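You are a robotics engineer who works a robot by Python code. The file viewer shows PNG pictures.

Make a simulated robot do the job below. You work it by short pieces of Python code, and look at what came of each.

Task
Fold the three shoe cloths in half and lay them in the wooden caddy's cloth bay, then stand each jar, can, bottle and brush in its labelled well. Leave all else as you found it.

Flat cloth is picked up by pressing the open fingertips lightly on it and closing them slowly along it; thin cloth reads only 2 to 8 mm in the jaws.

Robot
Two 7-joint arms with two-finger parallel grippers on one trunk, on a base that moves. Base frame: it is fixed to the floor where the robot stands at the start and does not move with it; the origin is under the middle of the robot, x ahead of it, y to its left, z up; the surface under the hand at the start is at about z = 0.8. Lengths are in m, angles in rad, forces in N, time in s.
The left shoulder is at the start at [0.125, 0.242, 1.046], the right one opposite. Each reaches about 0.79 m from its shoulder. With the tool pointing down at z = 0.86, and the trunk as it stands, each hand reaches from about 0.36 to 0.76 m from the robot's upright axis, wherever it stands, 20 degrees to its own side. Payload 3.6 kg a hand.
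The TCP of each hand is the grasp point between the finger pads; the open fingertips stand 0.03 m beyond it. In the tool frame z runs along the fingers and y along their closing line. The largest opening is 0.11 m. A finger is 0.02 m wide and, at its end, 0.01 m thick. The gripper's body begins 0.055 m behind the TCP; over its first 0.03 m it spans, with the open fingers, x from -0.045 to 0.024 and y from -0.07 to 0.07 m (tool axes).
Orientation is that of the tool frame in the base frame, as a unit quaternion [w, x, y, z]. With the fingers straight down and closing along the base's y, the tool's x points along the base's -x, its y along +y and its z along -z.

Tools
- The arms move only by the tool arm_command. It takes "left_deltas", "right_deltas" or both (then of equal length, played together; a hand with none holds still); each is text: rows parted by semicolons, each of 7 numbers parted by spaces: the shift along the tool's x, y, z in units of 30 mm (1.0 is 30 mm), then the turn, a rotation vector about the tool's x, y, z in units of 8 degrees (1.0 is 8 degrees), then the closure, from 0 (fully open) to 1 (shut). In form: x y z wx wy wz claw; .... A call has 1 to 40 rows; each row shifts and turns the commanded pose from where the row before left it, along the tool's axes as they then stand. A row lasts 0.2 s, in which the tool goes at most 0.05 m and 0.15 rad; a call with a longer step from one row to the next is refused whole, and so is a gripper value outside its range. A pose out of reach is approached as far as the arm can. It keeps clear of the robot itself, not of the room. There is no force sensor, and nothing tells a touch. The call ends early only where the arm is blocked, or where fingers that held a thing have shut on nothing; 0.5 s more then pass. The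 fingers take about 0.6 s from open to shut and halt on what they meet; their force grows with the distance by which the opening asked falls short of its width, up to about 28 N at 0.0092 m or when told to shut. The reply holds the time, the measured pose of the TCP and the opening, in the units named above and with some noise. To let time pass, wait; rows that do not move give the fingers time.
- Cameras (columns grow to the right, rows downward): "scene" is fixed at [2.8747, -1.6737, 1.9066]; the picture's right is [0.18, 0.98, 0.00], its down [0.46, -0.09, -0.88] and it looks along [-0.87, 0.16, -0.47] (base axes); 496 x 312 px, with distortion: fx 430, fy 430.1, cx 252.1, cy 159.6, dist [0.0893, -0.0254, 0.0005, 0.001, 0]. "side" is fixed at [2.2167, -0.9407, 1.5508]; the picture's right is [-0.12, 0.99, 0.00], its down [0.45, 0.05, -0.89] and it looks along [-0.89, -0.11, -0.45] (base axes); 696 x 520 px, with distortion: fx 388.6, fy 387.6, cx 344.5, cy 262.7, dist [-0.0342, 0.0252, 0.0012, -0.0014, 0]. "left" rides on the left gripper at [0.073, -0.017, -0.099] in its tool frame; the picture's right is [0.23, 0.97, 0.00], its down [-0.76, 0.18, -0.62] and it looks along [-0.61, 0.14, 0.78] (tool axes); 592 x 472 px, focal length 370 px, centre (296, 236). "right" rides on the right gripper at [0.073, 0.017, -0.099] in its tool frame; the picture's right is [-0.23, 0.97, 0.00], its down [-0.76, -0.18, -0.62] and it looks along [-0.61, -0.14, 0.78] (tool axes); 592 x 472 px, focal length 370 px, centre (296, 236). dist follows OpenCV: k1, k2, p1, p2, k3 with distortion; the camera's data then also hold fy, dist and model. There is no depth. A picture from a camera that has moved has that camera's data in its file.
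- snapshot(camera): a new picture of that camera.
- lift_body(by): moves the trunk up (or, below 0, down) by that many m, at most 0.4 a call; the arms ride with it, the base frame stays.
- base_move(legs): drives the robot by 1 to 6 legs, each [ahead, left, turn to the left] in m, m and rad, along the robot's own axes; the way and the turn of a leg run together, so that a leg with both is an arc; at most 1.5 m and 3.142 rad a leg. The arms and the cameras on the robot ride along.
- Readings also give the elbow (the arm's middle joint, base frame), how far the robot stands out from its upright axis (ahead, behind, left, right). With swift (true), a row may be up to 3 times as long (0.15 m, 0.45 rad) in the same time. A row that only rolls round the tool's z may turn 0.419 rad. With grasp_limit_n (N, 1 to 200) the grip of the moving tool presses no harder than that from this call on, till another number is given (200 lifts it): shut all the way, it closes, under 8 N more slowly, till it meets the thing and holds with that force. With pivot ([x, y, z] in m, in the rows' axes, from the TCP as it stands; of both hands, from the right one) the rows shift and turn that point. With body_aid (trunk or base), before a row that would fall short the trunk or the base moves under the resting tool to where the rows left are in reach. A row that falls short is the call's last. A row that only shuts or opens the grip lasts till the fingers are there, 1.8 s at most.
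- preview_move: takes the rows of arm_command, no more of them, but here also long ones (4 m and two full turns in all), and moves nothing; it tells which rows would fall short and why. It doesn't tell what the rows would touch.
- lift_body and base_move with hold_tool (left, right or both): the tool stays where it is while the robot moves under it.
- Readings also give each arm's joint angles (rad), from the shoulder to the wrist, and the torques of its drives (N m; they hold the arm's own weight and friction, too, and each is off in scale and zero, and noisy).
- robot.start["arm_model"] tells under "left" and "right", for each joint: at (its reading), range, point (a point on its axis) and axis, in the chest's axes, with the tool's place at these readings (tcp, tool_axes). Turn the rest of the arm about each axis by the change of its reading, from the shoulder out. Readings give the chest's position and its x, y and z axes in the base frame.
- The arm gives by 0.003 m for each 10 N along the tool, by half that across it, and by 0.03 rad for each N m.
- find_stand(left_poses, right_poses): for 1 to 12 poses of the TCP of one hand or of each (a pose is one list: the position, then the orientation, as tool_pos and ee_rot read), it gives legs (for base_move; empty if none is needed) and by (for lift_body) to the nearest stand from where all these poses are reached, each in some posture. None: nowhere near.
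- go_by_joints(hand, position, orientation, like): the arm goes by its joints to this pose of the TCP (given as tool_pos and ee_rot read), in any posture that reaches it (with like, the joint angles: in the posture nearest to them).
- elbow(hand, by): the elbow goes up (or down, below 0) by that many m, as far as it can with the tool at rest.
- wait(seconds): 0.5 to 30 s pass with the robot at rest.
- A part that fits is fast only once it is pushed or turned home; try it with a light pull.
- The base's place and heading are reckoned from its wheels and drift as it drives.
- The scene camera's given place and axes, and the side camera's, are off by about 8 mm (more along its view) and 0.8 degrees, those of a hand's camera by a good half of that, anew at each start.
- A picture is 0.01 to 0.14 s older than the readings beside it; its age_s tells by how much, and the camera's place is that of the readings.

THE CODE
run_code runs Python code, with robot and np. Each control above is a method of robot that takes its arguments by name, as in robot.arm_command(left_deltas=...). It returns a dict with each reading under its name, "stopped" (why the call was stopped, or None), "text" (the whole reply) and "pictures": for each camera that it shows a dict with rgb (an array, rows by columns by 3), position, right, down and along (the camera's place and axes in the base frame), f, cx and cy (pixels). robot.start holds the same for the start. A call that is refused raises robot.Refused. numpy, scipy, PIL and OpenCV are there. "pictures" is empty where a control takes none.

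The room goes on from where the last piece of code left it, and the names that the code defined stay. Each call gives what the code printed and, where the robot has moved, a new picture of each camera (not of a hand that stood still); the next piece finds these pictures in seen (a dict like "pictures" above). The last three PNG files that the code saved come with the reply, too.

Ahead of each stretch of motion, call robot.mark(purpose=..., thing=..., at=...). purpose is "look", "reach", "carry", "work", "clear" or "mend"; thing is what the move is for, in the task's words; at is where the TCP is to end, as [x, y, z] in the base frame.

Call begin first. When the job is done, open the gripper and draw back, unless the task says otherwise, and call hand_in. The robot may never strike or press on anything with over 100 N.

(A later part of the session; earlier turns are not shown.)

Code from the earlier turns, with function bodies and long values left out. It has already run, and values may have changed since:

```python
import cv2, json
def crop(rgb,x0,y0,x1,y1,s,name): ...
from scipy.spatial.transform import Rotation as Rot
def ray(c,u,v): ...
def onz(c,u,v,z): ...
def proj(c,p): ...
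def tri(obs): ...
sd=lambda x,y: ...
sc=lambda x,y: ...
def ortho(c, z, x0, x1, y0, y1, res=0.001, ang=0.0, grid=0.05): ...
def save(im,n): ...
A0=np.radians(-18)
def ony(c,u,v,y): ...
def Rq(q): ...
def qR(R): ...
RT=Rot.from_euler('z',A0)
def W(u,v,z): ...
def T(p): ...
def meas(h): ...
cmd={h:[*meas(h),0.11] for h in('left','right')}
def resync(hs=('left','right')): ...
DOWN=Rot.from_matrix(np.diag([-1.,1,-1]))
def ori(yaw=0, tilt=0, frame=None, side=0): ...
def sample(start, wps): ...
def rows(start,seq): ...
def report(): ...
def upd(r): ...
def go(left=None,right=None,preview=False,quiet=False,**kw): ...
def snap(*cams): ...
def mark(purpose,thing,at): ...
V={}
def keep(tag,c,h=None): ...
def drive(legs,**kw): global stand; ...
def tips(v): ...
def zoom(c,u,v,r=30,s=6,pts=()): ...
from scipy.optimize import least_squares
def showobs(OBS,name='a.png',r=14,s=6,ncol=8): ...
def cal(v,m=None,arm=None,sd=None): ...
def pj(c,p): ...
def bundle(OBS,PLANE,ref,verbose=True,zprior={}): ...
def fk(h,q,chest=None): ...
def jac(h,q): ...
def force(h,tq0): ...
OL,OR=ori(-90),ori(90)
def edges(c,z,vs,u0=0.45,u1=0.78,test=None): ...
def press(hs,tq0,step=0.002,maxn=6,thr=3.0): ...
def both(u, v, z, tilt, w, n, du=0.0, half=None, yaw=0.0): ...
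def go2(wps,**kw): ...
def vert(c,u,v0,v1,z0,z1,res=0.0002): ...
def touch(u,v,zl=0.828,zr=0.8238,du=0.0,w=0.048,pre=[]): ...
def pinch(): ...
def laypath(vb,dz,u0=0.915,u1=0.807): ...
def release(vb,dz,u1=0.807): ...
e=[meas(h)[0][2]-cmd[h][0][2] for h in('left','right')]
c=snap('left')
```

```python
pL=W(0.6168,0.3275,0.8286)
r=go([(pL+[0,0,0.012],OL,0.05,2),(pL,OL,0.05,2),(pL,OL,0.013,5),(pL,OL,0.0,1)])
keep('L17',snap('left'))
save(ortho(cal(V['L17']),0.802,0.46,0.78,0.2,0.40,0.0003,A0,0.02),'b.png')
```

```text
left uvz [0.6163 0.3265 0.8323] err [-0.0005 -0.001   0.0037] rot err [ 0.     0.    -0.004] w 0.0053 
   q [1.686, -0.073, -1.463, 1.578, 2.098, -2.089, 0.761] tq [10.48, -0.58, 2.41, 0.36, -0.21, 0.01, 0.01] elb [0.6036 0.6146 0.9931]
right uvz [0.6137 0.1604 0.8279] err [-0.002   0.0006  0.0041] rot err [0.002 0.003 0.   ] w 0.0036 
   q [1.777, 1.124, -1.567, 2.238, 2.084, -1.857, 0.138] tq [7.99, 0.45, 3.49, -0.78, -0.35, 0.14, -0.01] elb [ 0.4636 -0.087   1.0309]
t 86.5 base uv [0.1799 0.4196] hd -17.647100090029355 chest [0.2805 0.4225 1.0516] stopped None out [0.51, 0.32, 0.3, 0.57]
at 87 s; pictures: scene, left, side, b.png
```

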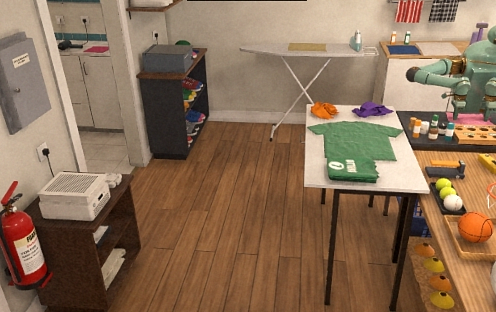

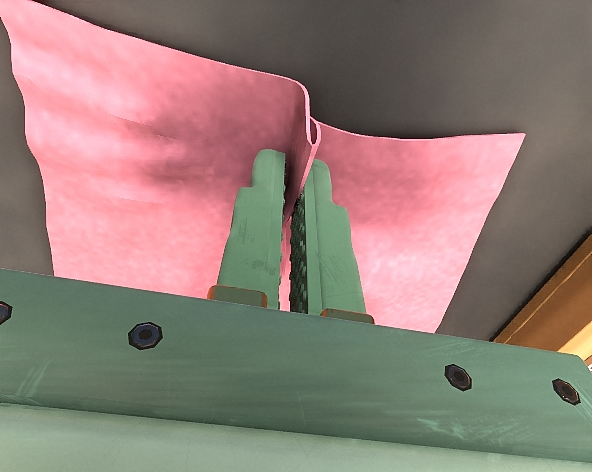

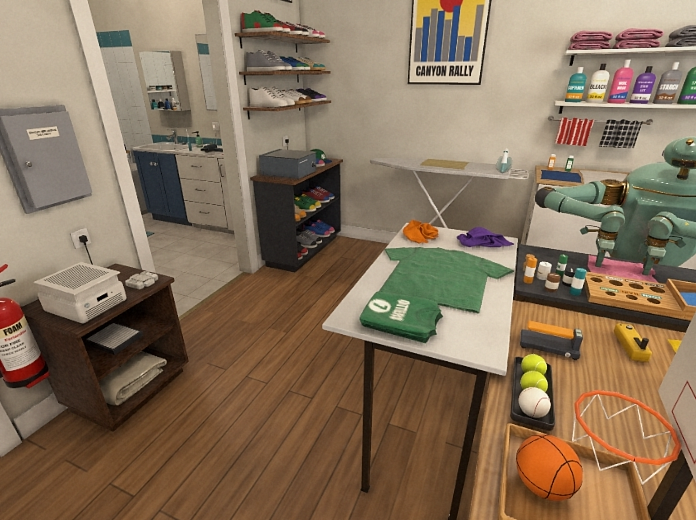

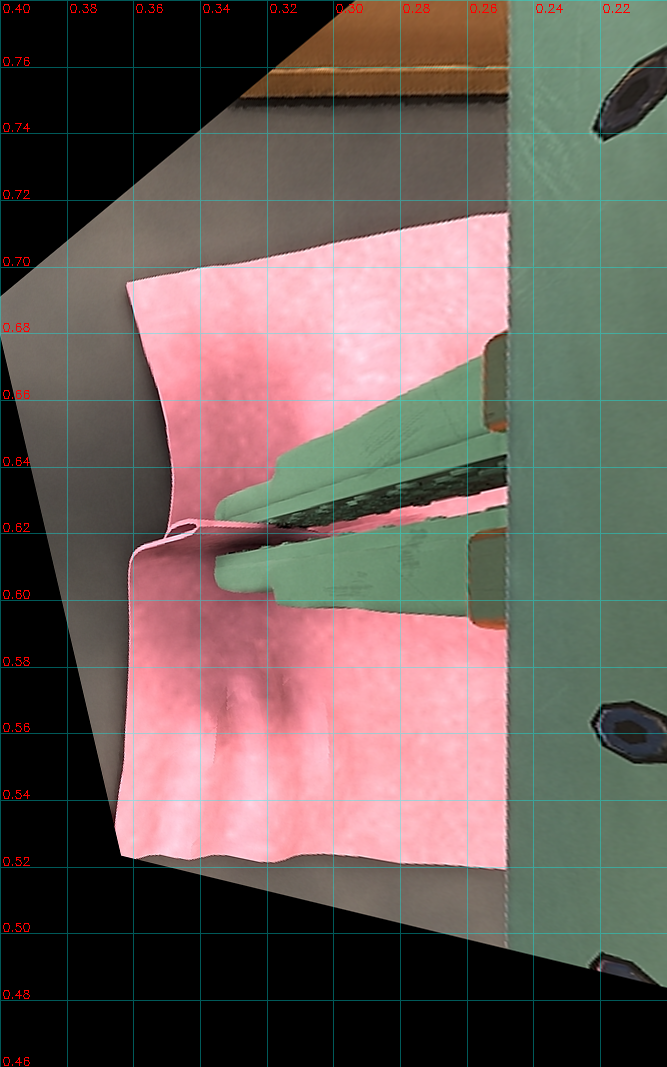

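```python
HALF=0.0840
lift=[both(0.6162,0.2437,0.83,0,0,3),both(0.625,0.25,0.93,2,0,5),both(0.68,0.30,0.985,10,0,4)]
carry=[both(0.82,0.44,0.99,26,0,6),both(0.91,0.503,0.972,38,0,7)]
pv=go2(lift+carry+laypath(0.503,0.007),preview=True)
assert 'every row is in reach' in pv['text']
mark('carry','pink shoe cloth',W(0.796,0.587,0.857))
r=go2(lift+carry)
keep('L18',snap('left'));keep('R18',snap('right'))
save(np.hstack([ortho(cal(V[t]),0.877,0.75,1.05,0.33,0.69,0.0006,A0,0.02) for t in('L18','R18')]),'b.png')
```

```text
left rows 41 max step [0.037 0.047]
right rows 41 max step [0.037 0.047]
Traceback (most recent call last):
  File "code39", line 5, in <module>
    pv=go2(lift+carry+laypath(0.503,0.007),preview=True)
  File "code22", line 10, in go2
    def go2(wps,**kw): return go([w[0] for w in wps],[w[1] for w in wps],**kw)
                              ~~^^^^^^^^^^^^^^^^^^^^^^^^^^^^^^^^^^^^^^^^^^^^^^
  File "code5", line 49, in go
    r=robot.preview_move(**a); print(r['text'] if isinstance(r,dict) else r); return r
Refused: the rows must be a list of 1 to 40 entries
at 87 s; pictures: none, as the robot has not moved
```

```python
pv=go2(lift+carry,preview=True)
assert 'every row is in reach' in pv['text']
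mark('carry','pink shoe cloth',W(0.796,0.587,0.857))
r=go2(lift+carry)
keep('L18',snap('left'));keep('R18',snap('right'))
save(np.hstack([ortho(cal(V[t]),0.877,0.75,1.05,0.33,0.69,0.0006,A0,0.02) for t in('L18','R18')]),'b.png')
```

```text
left rows 25 max step [0.037 0.047]
right rows 25 max step [0.037 0.047]
every row is in reach
left uvz [0.8908 0.587  0.998 ] err [-0.0007  0.      0.0004] rot err [-0.001  0.002  0.002] w 0.0023 
   q [1.658, 0.379, -0.876, 1.429, 1.431, -2.04, -0.173] tq [17.58, 0.73, 3.67, 2.83, -0.34, -0.06, 0.09] elb [0.5931 0.7605 1.003 ]
right uvz [0.8903 0.4196 0.9939] err [-0.0012  0.0006  0.0003] rot err [-0.001  0.004  0.   ] w 0.0023 
   q [1.981, 0.08, -1.412, 1.133, 1.559, -1.728, 0.009] tq [19.57, 1.04, 5.0, -0.92, -0.78, -0.01, -0.01] elb [0.6114 0.1858 1.0872]
t 92.5 base uv [0.1799 0.4196] hd -17.647100090029355 chest [0.2815 0.4226 1.0523] stopped None out [0.74, 0.32, 0.42, 0.31]
at 93 s; pictures: scene, right, left, side, b.png
```

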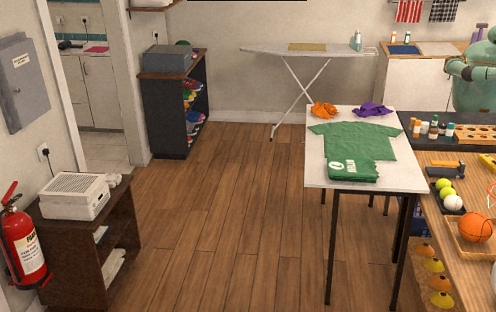

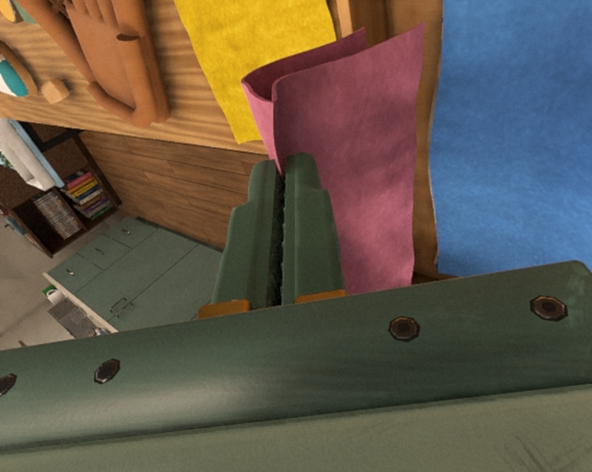

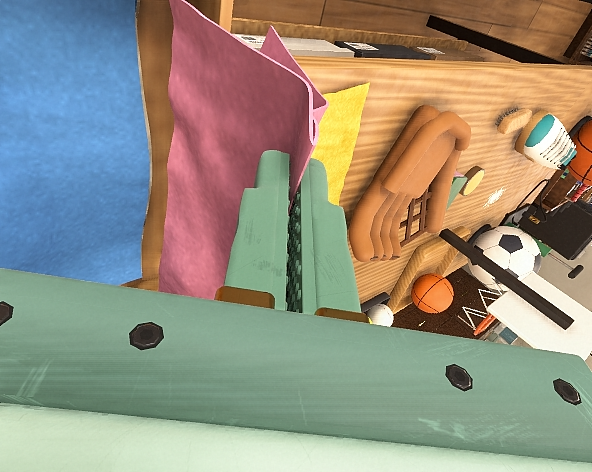

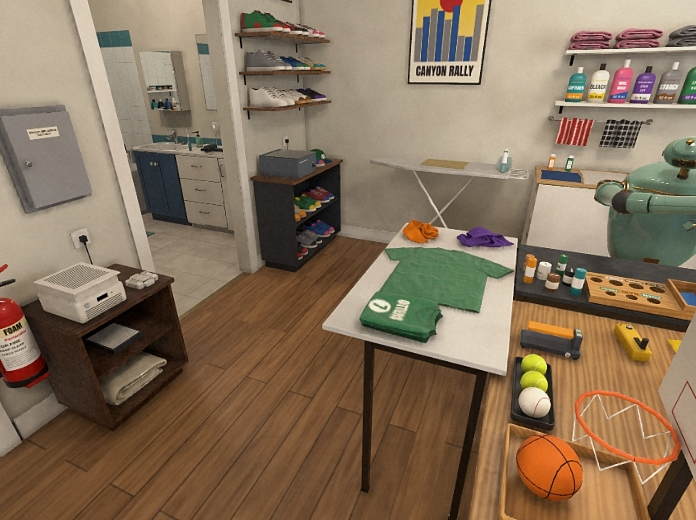

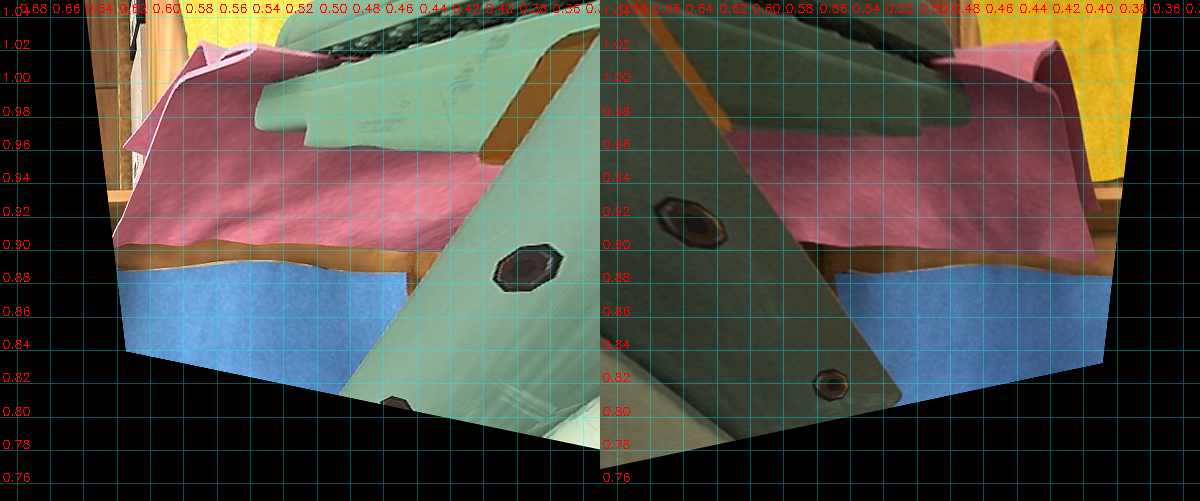

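```python
vb=0.4985;dz=0.008
pth=[both(0.909,vb,0.938+dz,38,0,2),both(0.914,vb,0.908+dz,38,0,2),both(0.899,vb,0.894+dz,37,0,2),both(0.868,vb,0.877+dz,35,0,3,du=0.001),both(0.845,vb,0.857+dz,31,0,2,du=0.002),both(0.823,vb,0.835+dz,29,0,2,du=0.003),both(0.81,vb,0.820+dz,28,0,3,du=0.003)]
r=go2(pth)
```

```text
left uvz [0.7975 0.5823 0.8567] err [-0.0014 -0.0002  0.0002] rot err [-0.002 -0.002  0.002] w 0.0023 
   q [1.372, 0.543, -0.983, 1.806, 1.485, -2.079, 0.091] tq [14.9, 0.78, 4.09, 2.49, -0.34, -0.12, -0.02] elb [0.551  0.8059 0.928 ]
right uvz [0.7919 0.4149 0.8527] err [-0.001   0.0004  0.0002] rot err [-0.005  0.002  0.003] w 0.0023 
   q [1.782, 0.227, -1.541, 1.574, 1.564, -1.787, 0.353] tq [17.23, 0.2, 5.99, -0.45, -0.61, -0.15, 0.0] elb [0.6106 0.1407 1.0209]
t 97.1 base uv [0.1799 0.4196] hd -17.647100090029355 chest [0.2814 0.4225 1.0523] stopped None out [0.65, 0.32, 0.46, 0.34]
at 97 s; pictures: scene, right, left, side
```

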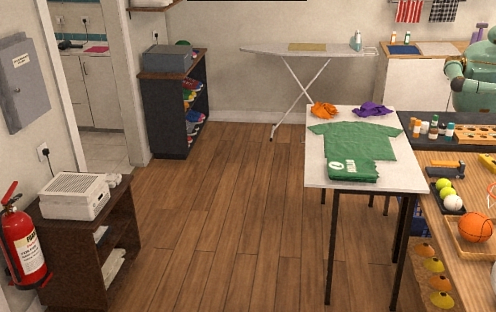

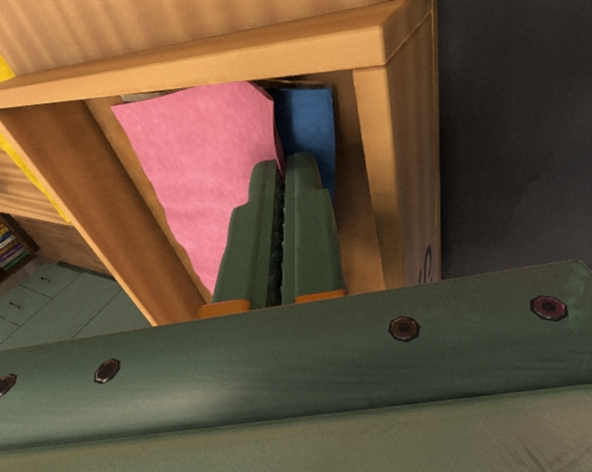

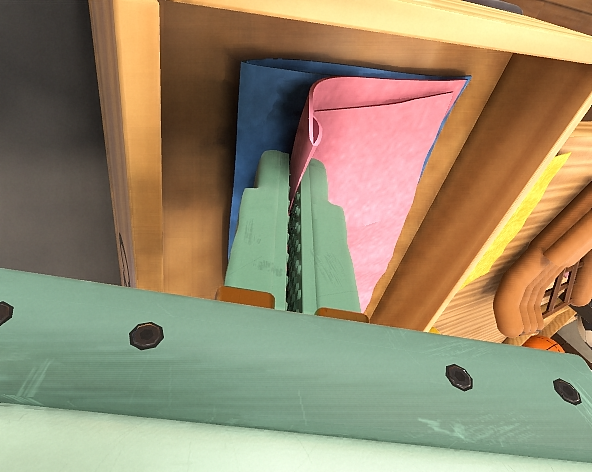

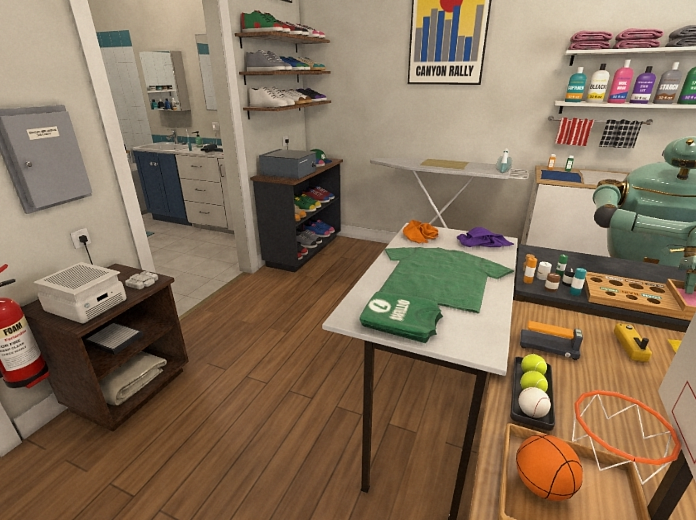

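```python
mark('clear','pink shoe cloth',W(0.77,0.58,1.0))
r=go2([both(0.817,vb,0.823+dz,28,0.02,2,du=0.003),both(0.818,vb,0.825+dz,28,0.022,1,du=0.003),both(0.802,vb,0.865+dz,25,0.022,3,du=0.002),both(0.78,vb,0.975,10,0.05,4)])
keep('L19',snap('left'));keep('R19',snap('right'))
save(np.hstack([ortho(cal(V[t]),0.82,0.72,1.0,0.32,0.69,0.0006,A0,0.02) for t in('L19','R19')]),'a.png')
```

```text
left uvz [0.7737 0.5827 1.0072] err [-0.0011  0.0002  0.0007] rot err [-0.007 -0.001  0.   ] w 0.0505 
   q [1.922, 0.506, -1.162, 1.538, 2.4, -2.457, 0.363] tq [15.27, 0.62, 4.31, 0.47, -0.24, -0.02, -0.01] elb [0.5823 0.7937 1.0729]
right uvz [0.7737 0.4157 1.0034] err [-0.0011  0.0012  0.0009] rot err [0.    0.001 0.002] w 0.0502 
   q [2.112, 0.136, -1.452, 1.265, 2.328, -2.122, 0.298] tq [18.05, 1.48, 5.05, -2.17, -0.31, 0.1, 0.03] elb [0.6042 0.1691 1.125 ]
t 99.8 base uv [0.1799 0.4196] hd -17.647100090029355 chest [0.2819 0.4226 1.0516] stopped None out [0.65, 0.32, 0.45, 0.32]
at 100 s; pictures: scene, right, left, side, a.png
```

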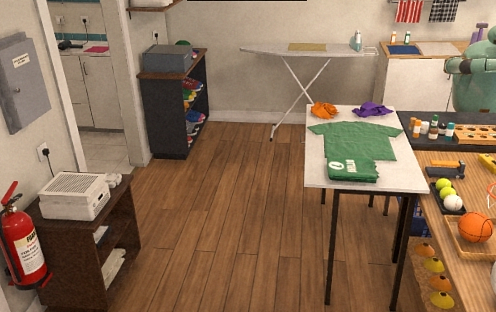

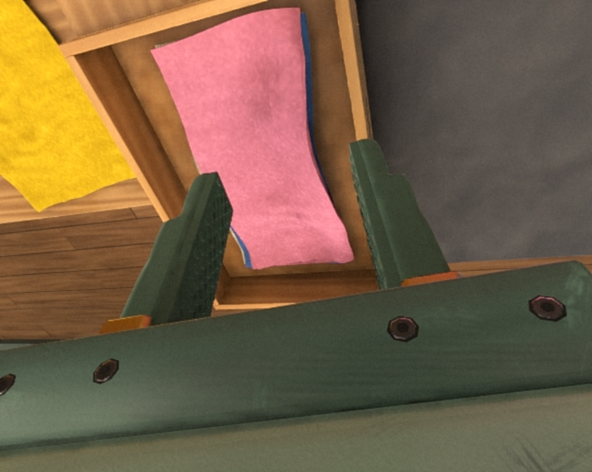

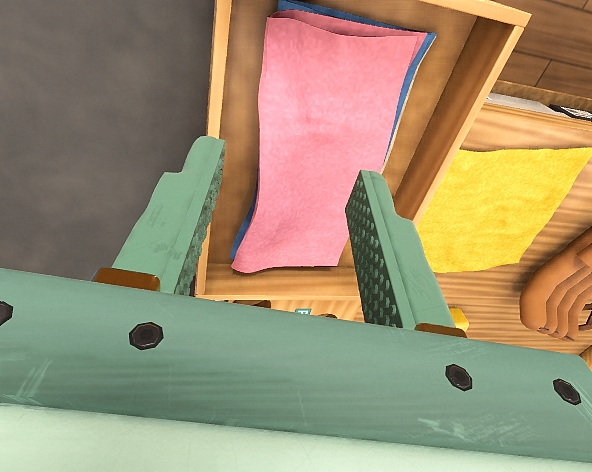

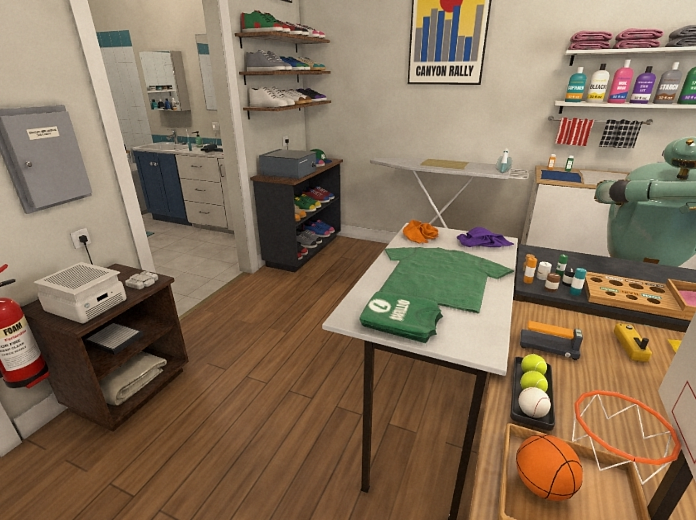

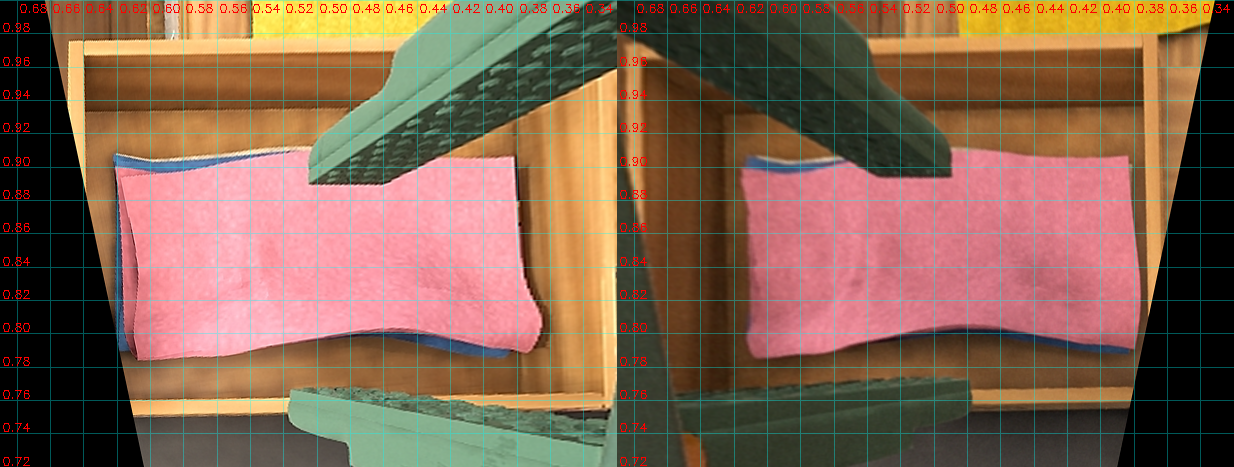

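```python
def gz(t,x0,y0,x1,y1,s):
    c=V[t]['c'] if isinstance(t,str) else t
    M=np.array([[s,0,(-x0+0.5)*s-0.5],[0,s,(-y0+0.5)*s-0.5]],float)
    im=cv2.warpAffine(np.ascontiguousarray(c['rgb']),M,((x1-x0)*s,(y1-y0)*s),flags=cv2.INTER_CUBIC)
    for k in range((x0//20+1)*20,x1,20):
        x=int((k-x0+0.5)*s);cv2.line(im,(x,0),(x,8),(0,255,255),1);cv2.putText(im,str(k),(x-12,20),0,0.4,(0,255,255),1)
    for k in range((y0//20+1)*20,y1,20):
        y=int((k-y0+0.5)*s);cv2.line(im,(0,y),(8,y),(0,255,255),1);cv2.putText(im,str(k),(10,y+4),0,0.4,(0,255,255),1)
    return im
save(np.hstack([gz('L5',352,100,592,360,3),gz('R5',0,60,240,320,3)]),'a.png')
tops=dict(white=[('L5',464,255),('R5',66,196),('L2',476,273),('R2',55,214)],fresh=[('L5',463,212),('R5',145,261),('L2',482,240)],black=[('L5',545,179),('R5',112,273),('L2',561,203),('R2',99,292)],
 brown=[('L5',565,247),('R5',3,238),('L2',578,272)],brush=[('L5',399,294),('R5',64,120),('R2',48,142)])
for n,o in tops.items():
    p,e=tri([(cal(V[t]),u,v) for t,u,v in o]);print(n,T(p),np.round(e,4))
for n,t,u,v in[('rain','L5',505,332),('foam','R5',42,328)]:
    print(n,[T(onz(cal(V[t]),u,v,z)).round(3) for z in(0.88,0.89,0.90,0.91)])
```

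```text
white [ 0.8197 -0.0598  0.8546] [0.0018 0.0033 0.0037 0.0005]
fresh [0.7725 0.0004 0.8848] [0.001  0.0002 0.0008]
black [0.8359 0.0304 0.8569] [0.0025 0.0023 0.0007 0.0009]
brown [ 0.9065 -0.032   0.8547] [0.0015 0.0005 0.0016]
brush [ 0.7767 -0.1188  0.8647] [0.0024 0.0016 0.0012]
rain [array([ 0.896, -0.132,  0.88 ]), array([ 0.884, -0.121,  0.89 ]), array([ 0.872, -0.11 ,  0.9  ]), array([ 0.86 , -0.099,  0.91 ])]
foam [array([0.924, 0.066, 0.88 ]), array([0.91 , 0.056, 0.89 ]), array([0.897, 0.045, 0.9  ]), array([0.883, 0.035, 0.91 ])]
at 100 s; pictures: a.png
```

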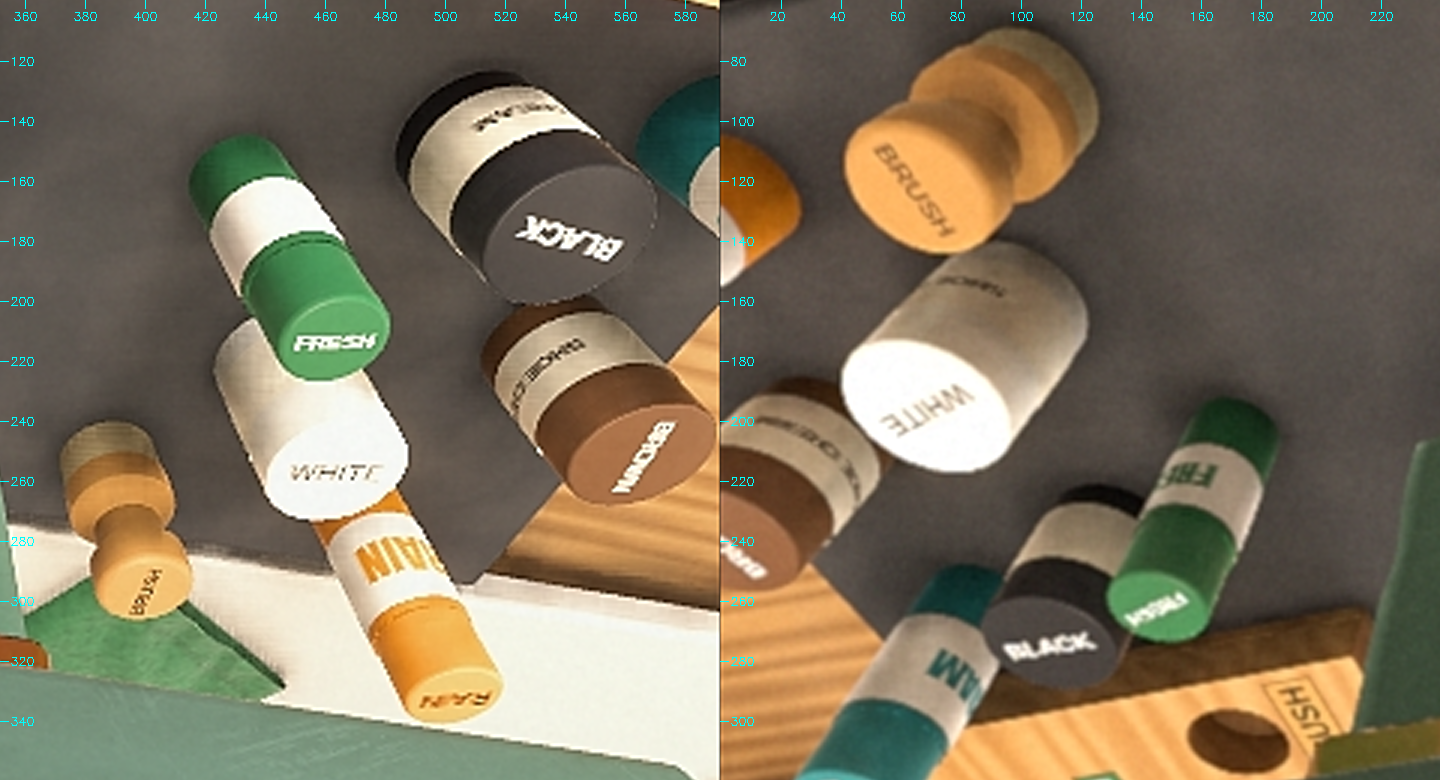

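```python
from scipy.ndimage import map_coordinates, gaussian_filter
def circ(u,v,z,r,n=72,a0=0,a1=360):
    a=np.radians(np.linspace(a0,a1,n,endpoint=(a1-a0)<360));return RT.apply(np.stack([u+r*np.cos(a),v+r*np.sin(a),np.full(n,z)],1))
def edgepts(c,P3,Pn,rng):
    im=gaussian_filter(c['rgb'].astype(float)**0.7,(0.6,0.6,0))
    p=pj(c,P3);t=np.gradient(p,axis=0);n=np.stack([t[:,1],-t[:,0]],1);n/=np.linalg.norm(n,axis=1)[:,None]
    s=np.arange(-rng,rng+.01,0.25);q=p[:,None]+s[None,:,None]*n[:,None]
    g=np.stack([map_coordinates(im[...,k],[q[...,1],q[...,0]],order=1,mode='nearest') for k in range(3)],-1)
    d=np.linalg.norm(np.gradient(g,axis=1),axis=2)*np.exp(-0.5*(s/(rng*1.0))**2)
    i=d.argmax(1);e=q[np.arange(len(p)),i];w=d.max(1)
    ok=(i>0)&(i<len(s)-1)&(p[:,0]>rng)&(p[:,0]<591-rng)&(p[:,1]>rng)&(p[:,1]<471-rng)
    return e,n,np.where(ok,np.minimum(w/0.3,1),0)
def fitcirc(cs,x0,fixz=False,fixr=False,arc=(0,360),rngs=(6,4,3,2,2)):
    x=np.array(x0,float)
    for rng in rngs:
        E=[edgepts(c,circ(*x,72,*arc),None,rng) for c in cs]
        def f(y):
            r=[((pj(c,circ(*y,72,*arc))-e)*n).sum(1)*w for c,(e,n,w) in zip(cs,E)]
            return np.concatenate(r+[[(y[2]-x0[2])*(1e5 if fixz else 50),(y[3]-x0[3])*(1e5 if fixr else 50)]])
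        s=least_squares(f,x,loss='soft_l1',f_scale=0.5,x_scale=0.001);x=s.x
    return x,float(np.median(np.abs(s.fun[s.fun!=0])))
def overlay(c,circs,box=None,s=3):
    x0,y0,x1,y1=box or (0,0,592,472);im=gz(c,x0,y0,x1,y1,s)
    for k in circs:
        for p in pj(c,circ(*k,40)):
            if np.all(np.abs(p)<5000): cv2.circle(im,(int((p[0]-x0+.5)*s),int((p[1]-y0+.5)*s)),1,(255,0,255),-1)
    return im
IT={'white':[0.820,-0.060,0.855,0.021],'black':[0.836,0.030,0.856,0.021],'brown':[0.9065,-0.032,0.855,0.021],'fresh':[0.7725,0.0004,0.885,0.0145],'brush':[0.777,-0.119,0.865,0.017],'rain':[0.878,-0.116,0.895,0.016],'foam':[0.905,0.052,0.893,0.018]}
cL,cR=cal(V['L5']),cal(V['R5'])
for n in IT:
    for nm,c,dz in(('L',cL,0.002),('R',cR,-0.002)):
        x0=np.array(IT[n])+[0,0,dz,0]
        pp=pj(c,W(*x0[:3]))[0]
        if 5<pp[0]<587: print(n,nm,*fitcirc([c],x0,fixz=True))
save(np.hstack([overlay(cL,[np.array(k)+[0,0,.002,0] for k in IT.values()]+[[k[0],k[1],0.8005,k[3]] for k in IT.values()],(352,100,592,360)),overlay(cR,[np.array(k)-[0,0,.002,0] for k in IT.values()]+[[k[0],k[1],0.7965,k[3]] for k in IT.values()],(0,60,240,360))[:780]]),'a.png')
WL={'black':[0.816,0.320,0.827,0.023],'brown':[0.816,0.256,0.827,0.023],'foam':[0.911,0.288,0.827,0.019],'rain':[0.911,0.224,0.827,0.018]}
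cL,cR=cal(V['L6']),cal(V['R6'])
for n in WL:
    for nm,c,dz in(('L',cL,0.002),('R',cR,-0.002)):
        x0=np.array(WL[n])+[0,0,dz,0];pp=pj(c,W(*x0[:3]))[0]
        if 5<pp[0]<587 and pp[1]>0: print('well',n,nm,*fitcirc([c],x0,fixz=True))
save(np.hstack([overlay(cL,[np.array(k)+[0,0,.002,0] for k in WL.values()],(332,180,532,380),4),overlay(cR,[np.array(k)-[0,0,.002,0] for k in WL.values()],(0,0,200,200),4)]),'b.png')
```

```text
white L [ 0.8176 -0.0616  0.857   0.0221] 0.09623917985553598
white R [ 0.8229 -0.0579  0.853   0.0222] 0.23436004271956362
black L [0.835  0.0301 0.858  0.0216] 0.23747366419706195
black R [0.8385 0.0334 0.854  0.0218] 0.21792862639787397
brown L [ 0.9082 -0.034   0.857   0.0215] 0.009720950501837257
fresh L [0.77   0.0013 0.887  0.0137] 0.2281343561239927
fresh R [0.7742 0.003  0.883  0.014 ] 0.01700520114739261
brush L [ 0.774  -0.1166  0.867   0.016 ] 0.23310598706025099
brush R [ 0.7793 -0.117   0.863   0.0163] 0.13211184635016762
rain L [ 0.8729 -0.1135  0.897   0.0156] 0.24300705191028077
foam R [0.9074 0.0535 0.891  0.0171] 0.21590829892112776
well black L [0.8143 0.3201 0.829  0.0232] 0.03840411730179559
well black R [0.8194 0.3214 0.825  0.0232] 0.022792049669889444
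well brown L [0.8163 0.2567 0.829  0.0221] 0.4575106883563869
well brown R [0.8208 0.2567 0.825  0.0232] 0.013839215534469505
well foam L [0.9107 0.2899 0.829  0.0192] 0.003783944680637176
well foam R [0.9186 0.2854 0.825  0.025 ] 0.5308152679246544
well rain L [0.9114 0.2259 0.829  0.0176] 0.018092175954897045
at 100 s; pictures: a.png, b.png
```

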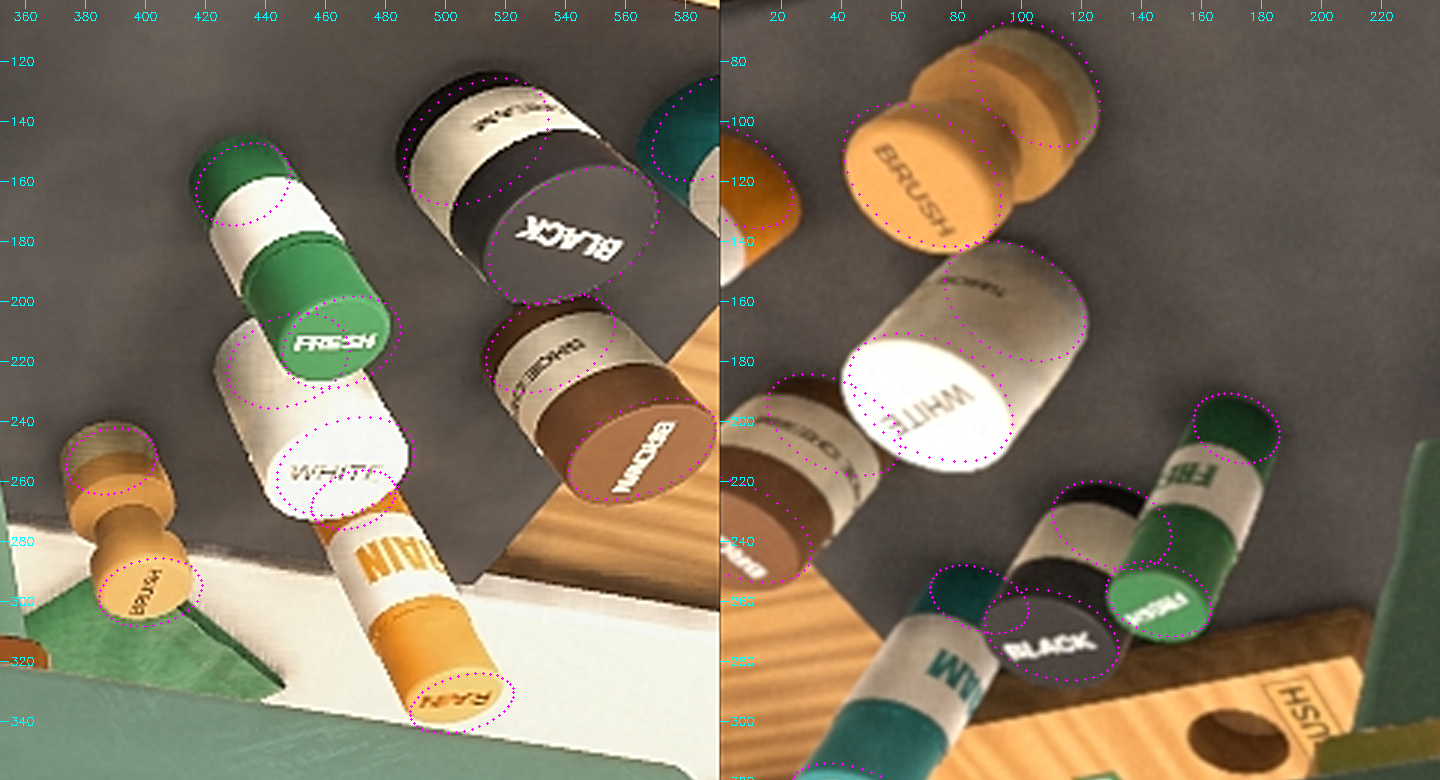

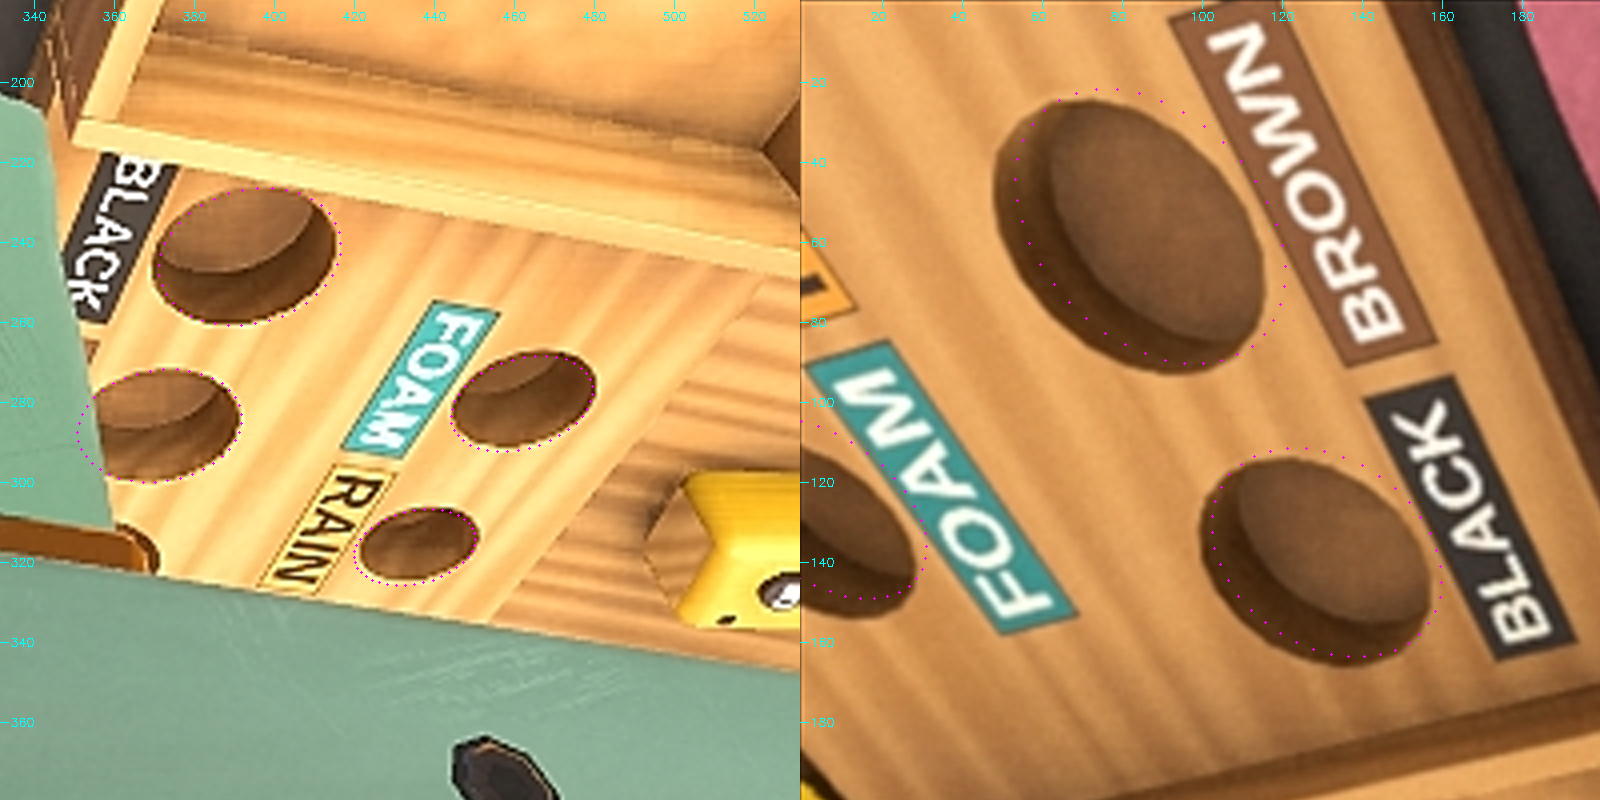

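```python
mark('reach','FOAM can',W(0.90,0.053,0.888))
r=drive([[0.02,-0.095,0.0]])
keep('L20',snap('left'));keep('R20',snap('right'))
```

```text
left uvz [0.7935 0.4857 1.007 ] err [0. 0. 0.] rot err [0. 0. 0.] w 0.0505 
   q [1.922, 0.506, -1.162, 1.538, 2.4, -2.457, 0.365] tq [16.16, -0.08, 4.2, 0.02, -0.09, -0.14, 0.06] elb [0.6025 0.6985 1.073 ]
right uvz [0.794  0.3189 1.003 ] err [0. 0. 0.] rot err [0. 0. 0.] w 0.0502 
   q [2.112, 0.138, -1.452, 1.267, 2.328, -2.122, 0.3] tq [18.01, 1.17, 5.39, -2.21, -0.24, 0.03, -0.03] elb [0.6243 0.0725 1.125 ]
t 101.2 base uv [0.1964 0.325 ] hd -17.704395869542438 chest [0.302  0.3262 1.0515] stopped None out [0.65, 0.31, 0.45, 0.32]
at 101 s; pictures: scene, right, left, side
```

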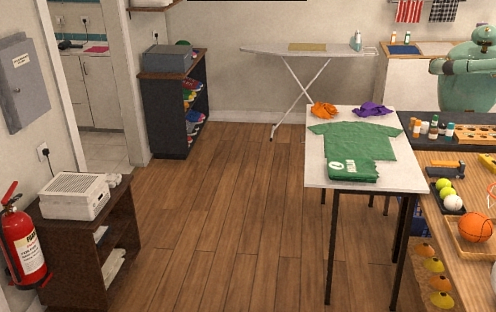

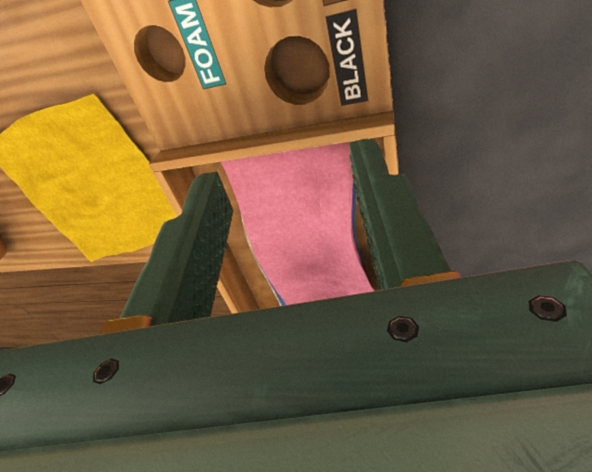

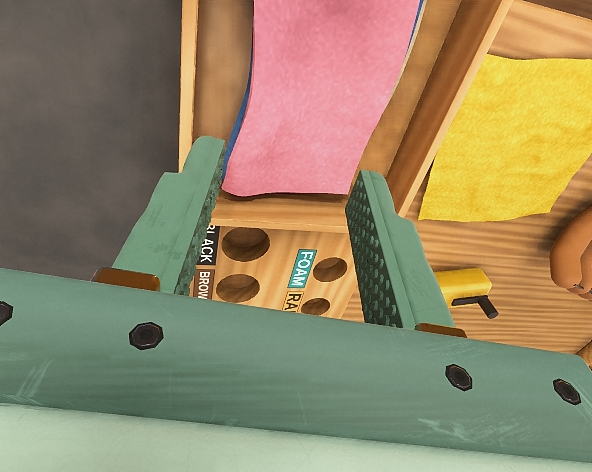

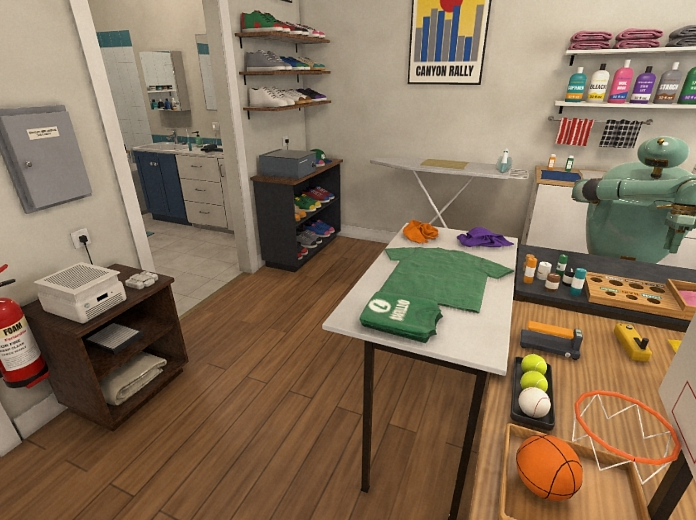

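```python
def ori2(az,tilt): return RT*Rot.from_euler('z',az,degrees=True)*Rot.from_euler('y',-tilt,degrees=True)*DOWN
wl=[(W(0.667,0.455,0.995),ori2(-49,34),0.11,8)]
wr=[(W(0.80,0.19,1.005),ori2(30,5),0.062,8)]
pv=go(wl,wr,preview=True)
assert 'every row is in reach' in pv['text']
r=go(wl,wr,quiet=True)
keep('L21',snap('left'));keep('R21',snap('right'))
save(V['R21']['c']['rgb'],'a.png')
wr=[(W(0.866,0.053,0.958),ori2(0,25),0.062,6)]
pv=go(None,wr,preview=True)
assert 'every row is in reach' in pv['text']
r=go(None,wr)
keep('L22',snap('left'));keep('R22',snap('right'))
```

```text
left rows 8 max step [0.016 0.112]
right rows 8 max step [0.016 0.132]
every row is in reach
right rows 6 max step [0.027 0.105]
every row is in reach
left uvz [0.6665 0.4554 0.9955] err [-0.0005  0.0004  0.0005] rot err [-0.004 -0.002 -0.001] w 0.1099 
   q [1.684, 0.852, -0.941, 2.3, 2.068, -1.824, 1.117] tq [10.63, 1.71, 3.83, -0.79, -0.34, 0.31, -0.01] elb [0.5394 0.7885 1.023 ]
right uvz [0.8656 0.0537 0.9584] err [-0.0004  0.0007  0.0004] rot err [0.003 0.004 0.002] w 0.0624 
   q [2.114, 0.803, -1.669, 1.532, 1.92, -1.592, 1.227] tq [17.11, -0.91, 5.93, -1.94, -0.51, 0.13, 0.05] elb [ 0.5533 -0.1179  1.1021]
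t 105.1 base uv [0.1964 0.325 ] hd -17.704395869542438 chest [0.3012 0.327  1.0521] stopped None out [0.69, 0.31, 0.54, 0.51]
at 105 s; pictures: scene, right, left, side, a.png
```

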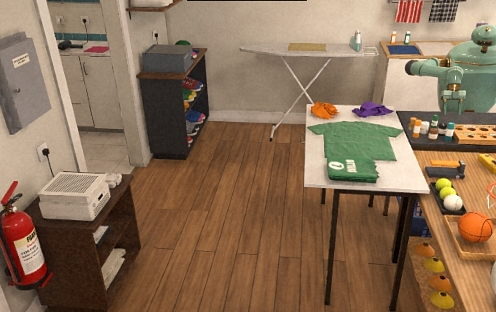

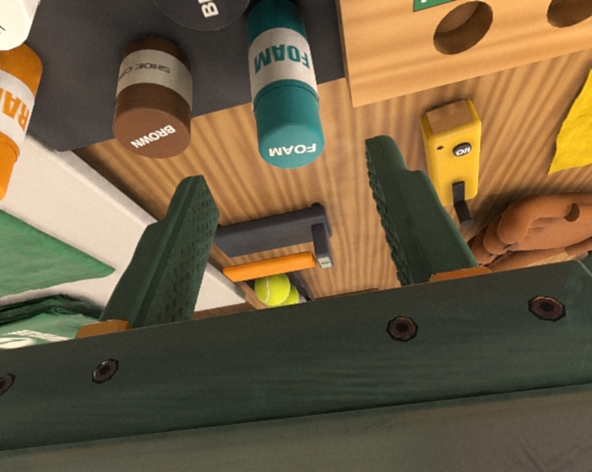

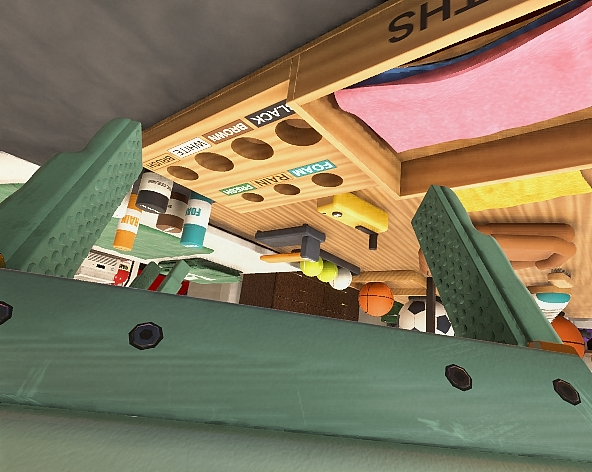

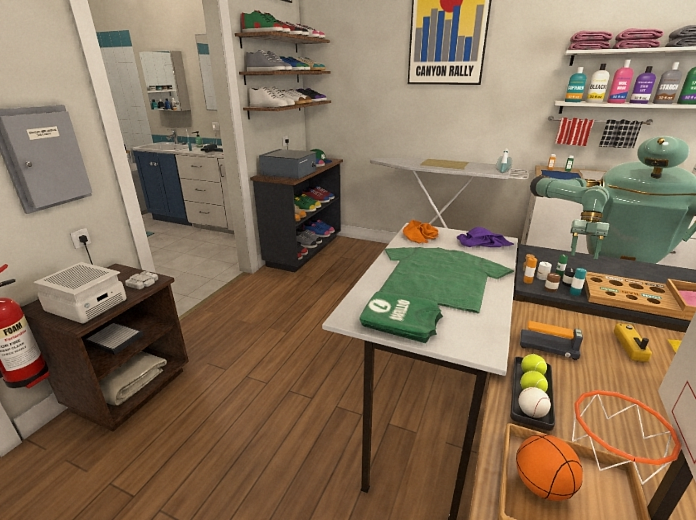

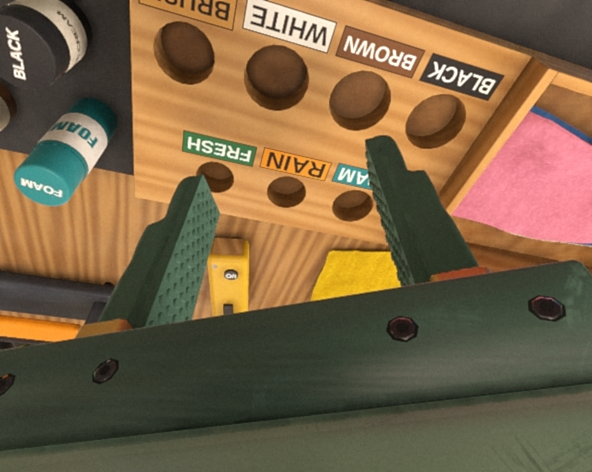

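```python
WL={'brush':[0.818,0.128,0.825,0.021],'white':[0.818,0.192,0.825,0.0232],'brown':[0.818,0.256,0.825,0.0232],'black':[0.818,0.32,0.825,0.0232],'fresh':[0.913,0.161,0.825,0.016],'rain':[0.913,0.225,0.825,0.0176],'foam':[0.913,0.289,0.825,0.0192]}
px={'R21':dict(brush=(184,52),white=(276,77),brown=(360,100),black=(436,120),fresh=(215,177),rain=(286,191),foam=(352,205)),'R20':dict(black=(297,69),foam=(160,53)),'R22':dict(fresh=(463,28)),
 'L20':dict(black=(246,243),brown=(238,288),foam=(330,269),rain=(316,306)),'L22':dict(brush=(182,173),white=(214,162),brown=(252,149),black=(298,132),fresh=(253,197),rain=(287,189),foam=(327,180))}
CP={}
for t,d in px.items():
    c=cal(V[t]);z=0.825 if t[0]=='R' else 0.829
    for n,p in d.items():
        q=T(onz(c,*p,z));x,e=fitcirc([c],[q[0],q[1],z,WL[n][3]],fixz=True,rngs=(3,3,2,2));print(t,n,x,round(e,2))
        CP.setdefault(n,[]).append((t,*pj(c,W(*x[:3]))[0]))
for n in('black','foam','fresh'):
    p,e=tri([(cal(V[t]),u,v) for t,u,v in CP[n] if t[0]=='R']);print(n,T(p),np.round(e,4))
p,e=tri([(cal(V['R21']),42,186),(cal(V['R22']),292,150)]);print('foam top',T(p),e)
print(fitcirc([cal(V['R21']),cal(V['R22'])],[*T(p),0.0172]))
```

```text
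R21 brush [0.8236 0.1259 0.825  0.0203] 0.05
R21 white [0.8222 0.1908 0.825  0.0232] 0.02
R21 brown [0.8208 0.2553 0.825  0.0231] 0.02
R21 black [0.8195 0.3197 0.825  0.0231] 0.04
R21 fresh [0.919  0.1607 0.825  0.0161] 0.04
R21 rain [0.9177 0.2251 0.825  0.0176] 0.02
R21 foam [0.9162 0.2894 0.825  0.019 ] 0.01
R20 black [0.8211 0.3203 0.825  0.0232] 0.01
R20 foam [0.9182 0.2902 0.825  0.0192] 0.01
R22 fresh [0.9182 0.1591 0.825  0.0162] 0.01
L20 black [0.8176 0.3174 0.829  0.0233] 0.23
L20 brown [0.8185 0.2529 0.829  0.0234] 0.04
L20 foam [0.9147 0.2872 0.829  0.0193] 0.01
L20 rain [0.9157 0.2236 0.829  0.0173] 0.25
L22 brush [0.8204 0.12   0.829  0.0203] 0.01
L22 white [0.8194 0.1857 0.829  0.0234] 0.01
L22 brown [0.8183 0.2516 0.829  0.0234] 0.02
L22 black [0.8171 0.3165 0.829  0.0231] 0.24
L22 fresh [0.9162 0.1563 0.829  0.0161] 0.01
L22 rain [0.9149 0.2216 0.829  0.0178] 0.01
L22 foam [0.9136 0.2872 0.829  0.0192] 0.01
black [0.8215 0.3216 0.8212] [0.0006 0.0006]
foam [0.9197 0.291  0.8211] [0.0007 0.0007]
fresh [0.9213 0.1606 0.8215] [0.0002 0.0002]
foam top [0.9087 0.0539 0.8922] [0.0005176706716302106, 0.0005176706716300247]
(array([0.9096, 0.0534, 0.8904, 0.0168]), 0.219100730454531)
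at 105 s; pictures: none, as the robot has not moved
```

```python
c=cal(V['R21']);ZB=0.823
for n,p in px['R21'].items():
    q=T(onz(c,*p,ZB));WL[n]=list(fitcirc([c],[q[0],q[1],ZB,WL[n][3]],fixz=True,rngs=(3,2,2))[0])
print({n:np.round(k,4) for n,k in WL.items()})
cs=[WL[n] for n in WL]+[[*WL[n][:2],ZB-0.02,WL[n][3]] for n in WL]
save(overlay(c,cs,(140,0,480,240),4),'a.png')
c=cal(V['R22'])
for z in(0.888,0.891,0.894): print(fitcirc([c],[0.909,0.0535,z,0.017],fixz=True))
x=fitcirc([c],[0.909,0.0535,0.891,0.017],fixz=True)[0]
xb=fitcirc([c],[0.910,-0.032,0.853,0.0215],fixz=True)[0];print('brown',xb)
save(overlay(c,[x,[x[0],x[1],0.7965,0.0172],xb,[xb[0],xb[1],0.7965,0.0212]],(80,0,380,200),4),'b.png')
```

```text
{'brush': array([0.8243, 0.1256, 0.823 , 0.0204]), 'white': array([0.823 , 0.1909, 0.823 , 0.0233]), 'brown': array([0.8216, 0.256 , 0.823 , 0.0233]), 'black': array([0.8202, 0.3208, 0.823 , 0.0233]), 'fresh': array([0.9205, 0.1606, 0.823 , 0.0162]), 'rain': array([0.9191, 0.2255, 0.823 , 0.0177]), 'foam': array([0.9176, 0.2903, 0.823 , 0.0191])}
(array([0.9124, 0.053 , 0.888 , 0.0171]), 0.23845342888955495)
(array([0.9091, 0.0535, 0.891 , 0.0166]), 0.26237156542692003)
(array([0.9056, 0.0539, 0.894 , 0.0161]), 0.24813545539506848)
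brown [ 0.9152 -0.0307  0.853   0.0218]
at 105 s; pictures: a.png, b.png
```

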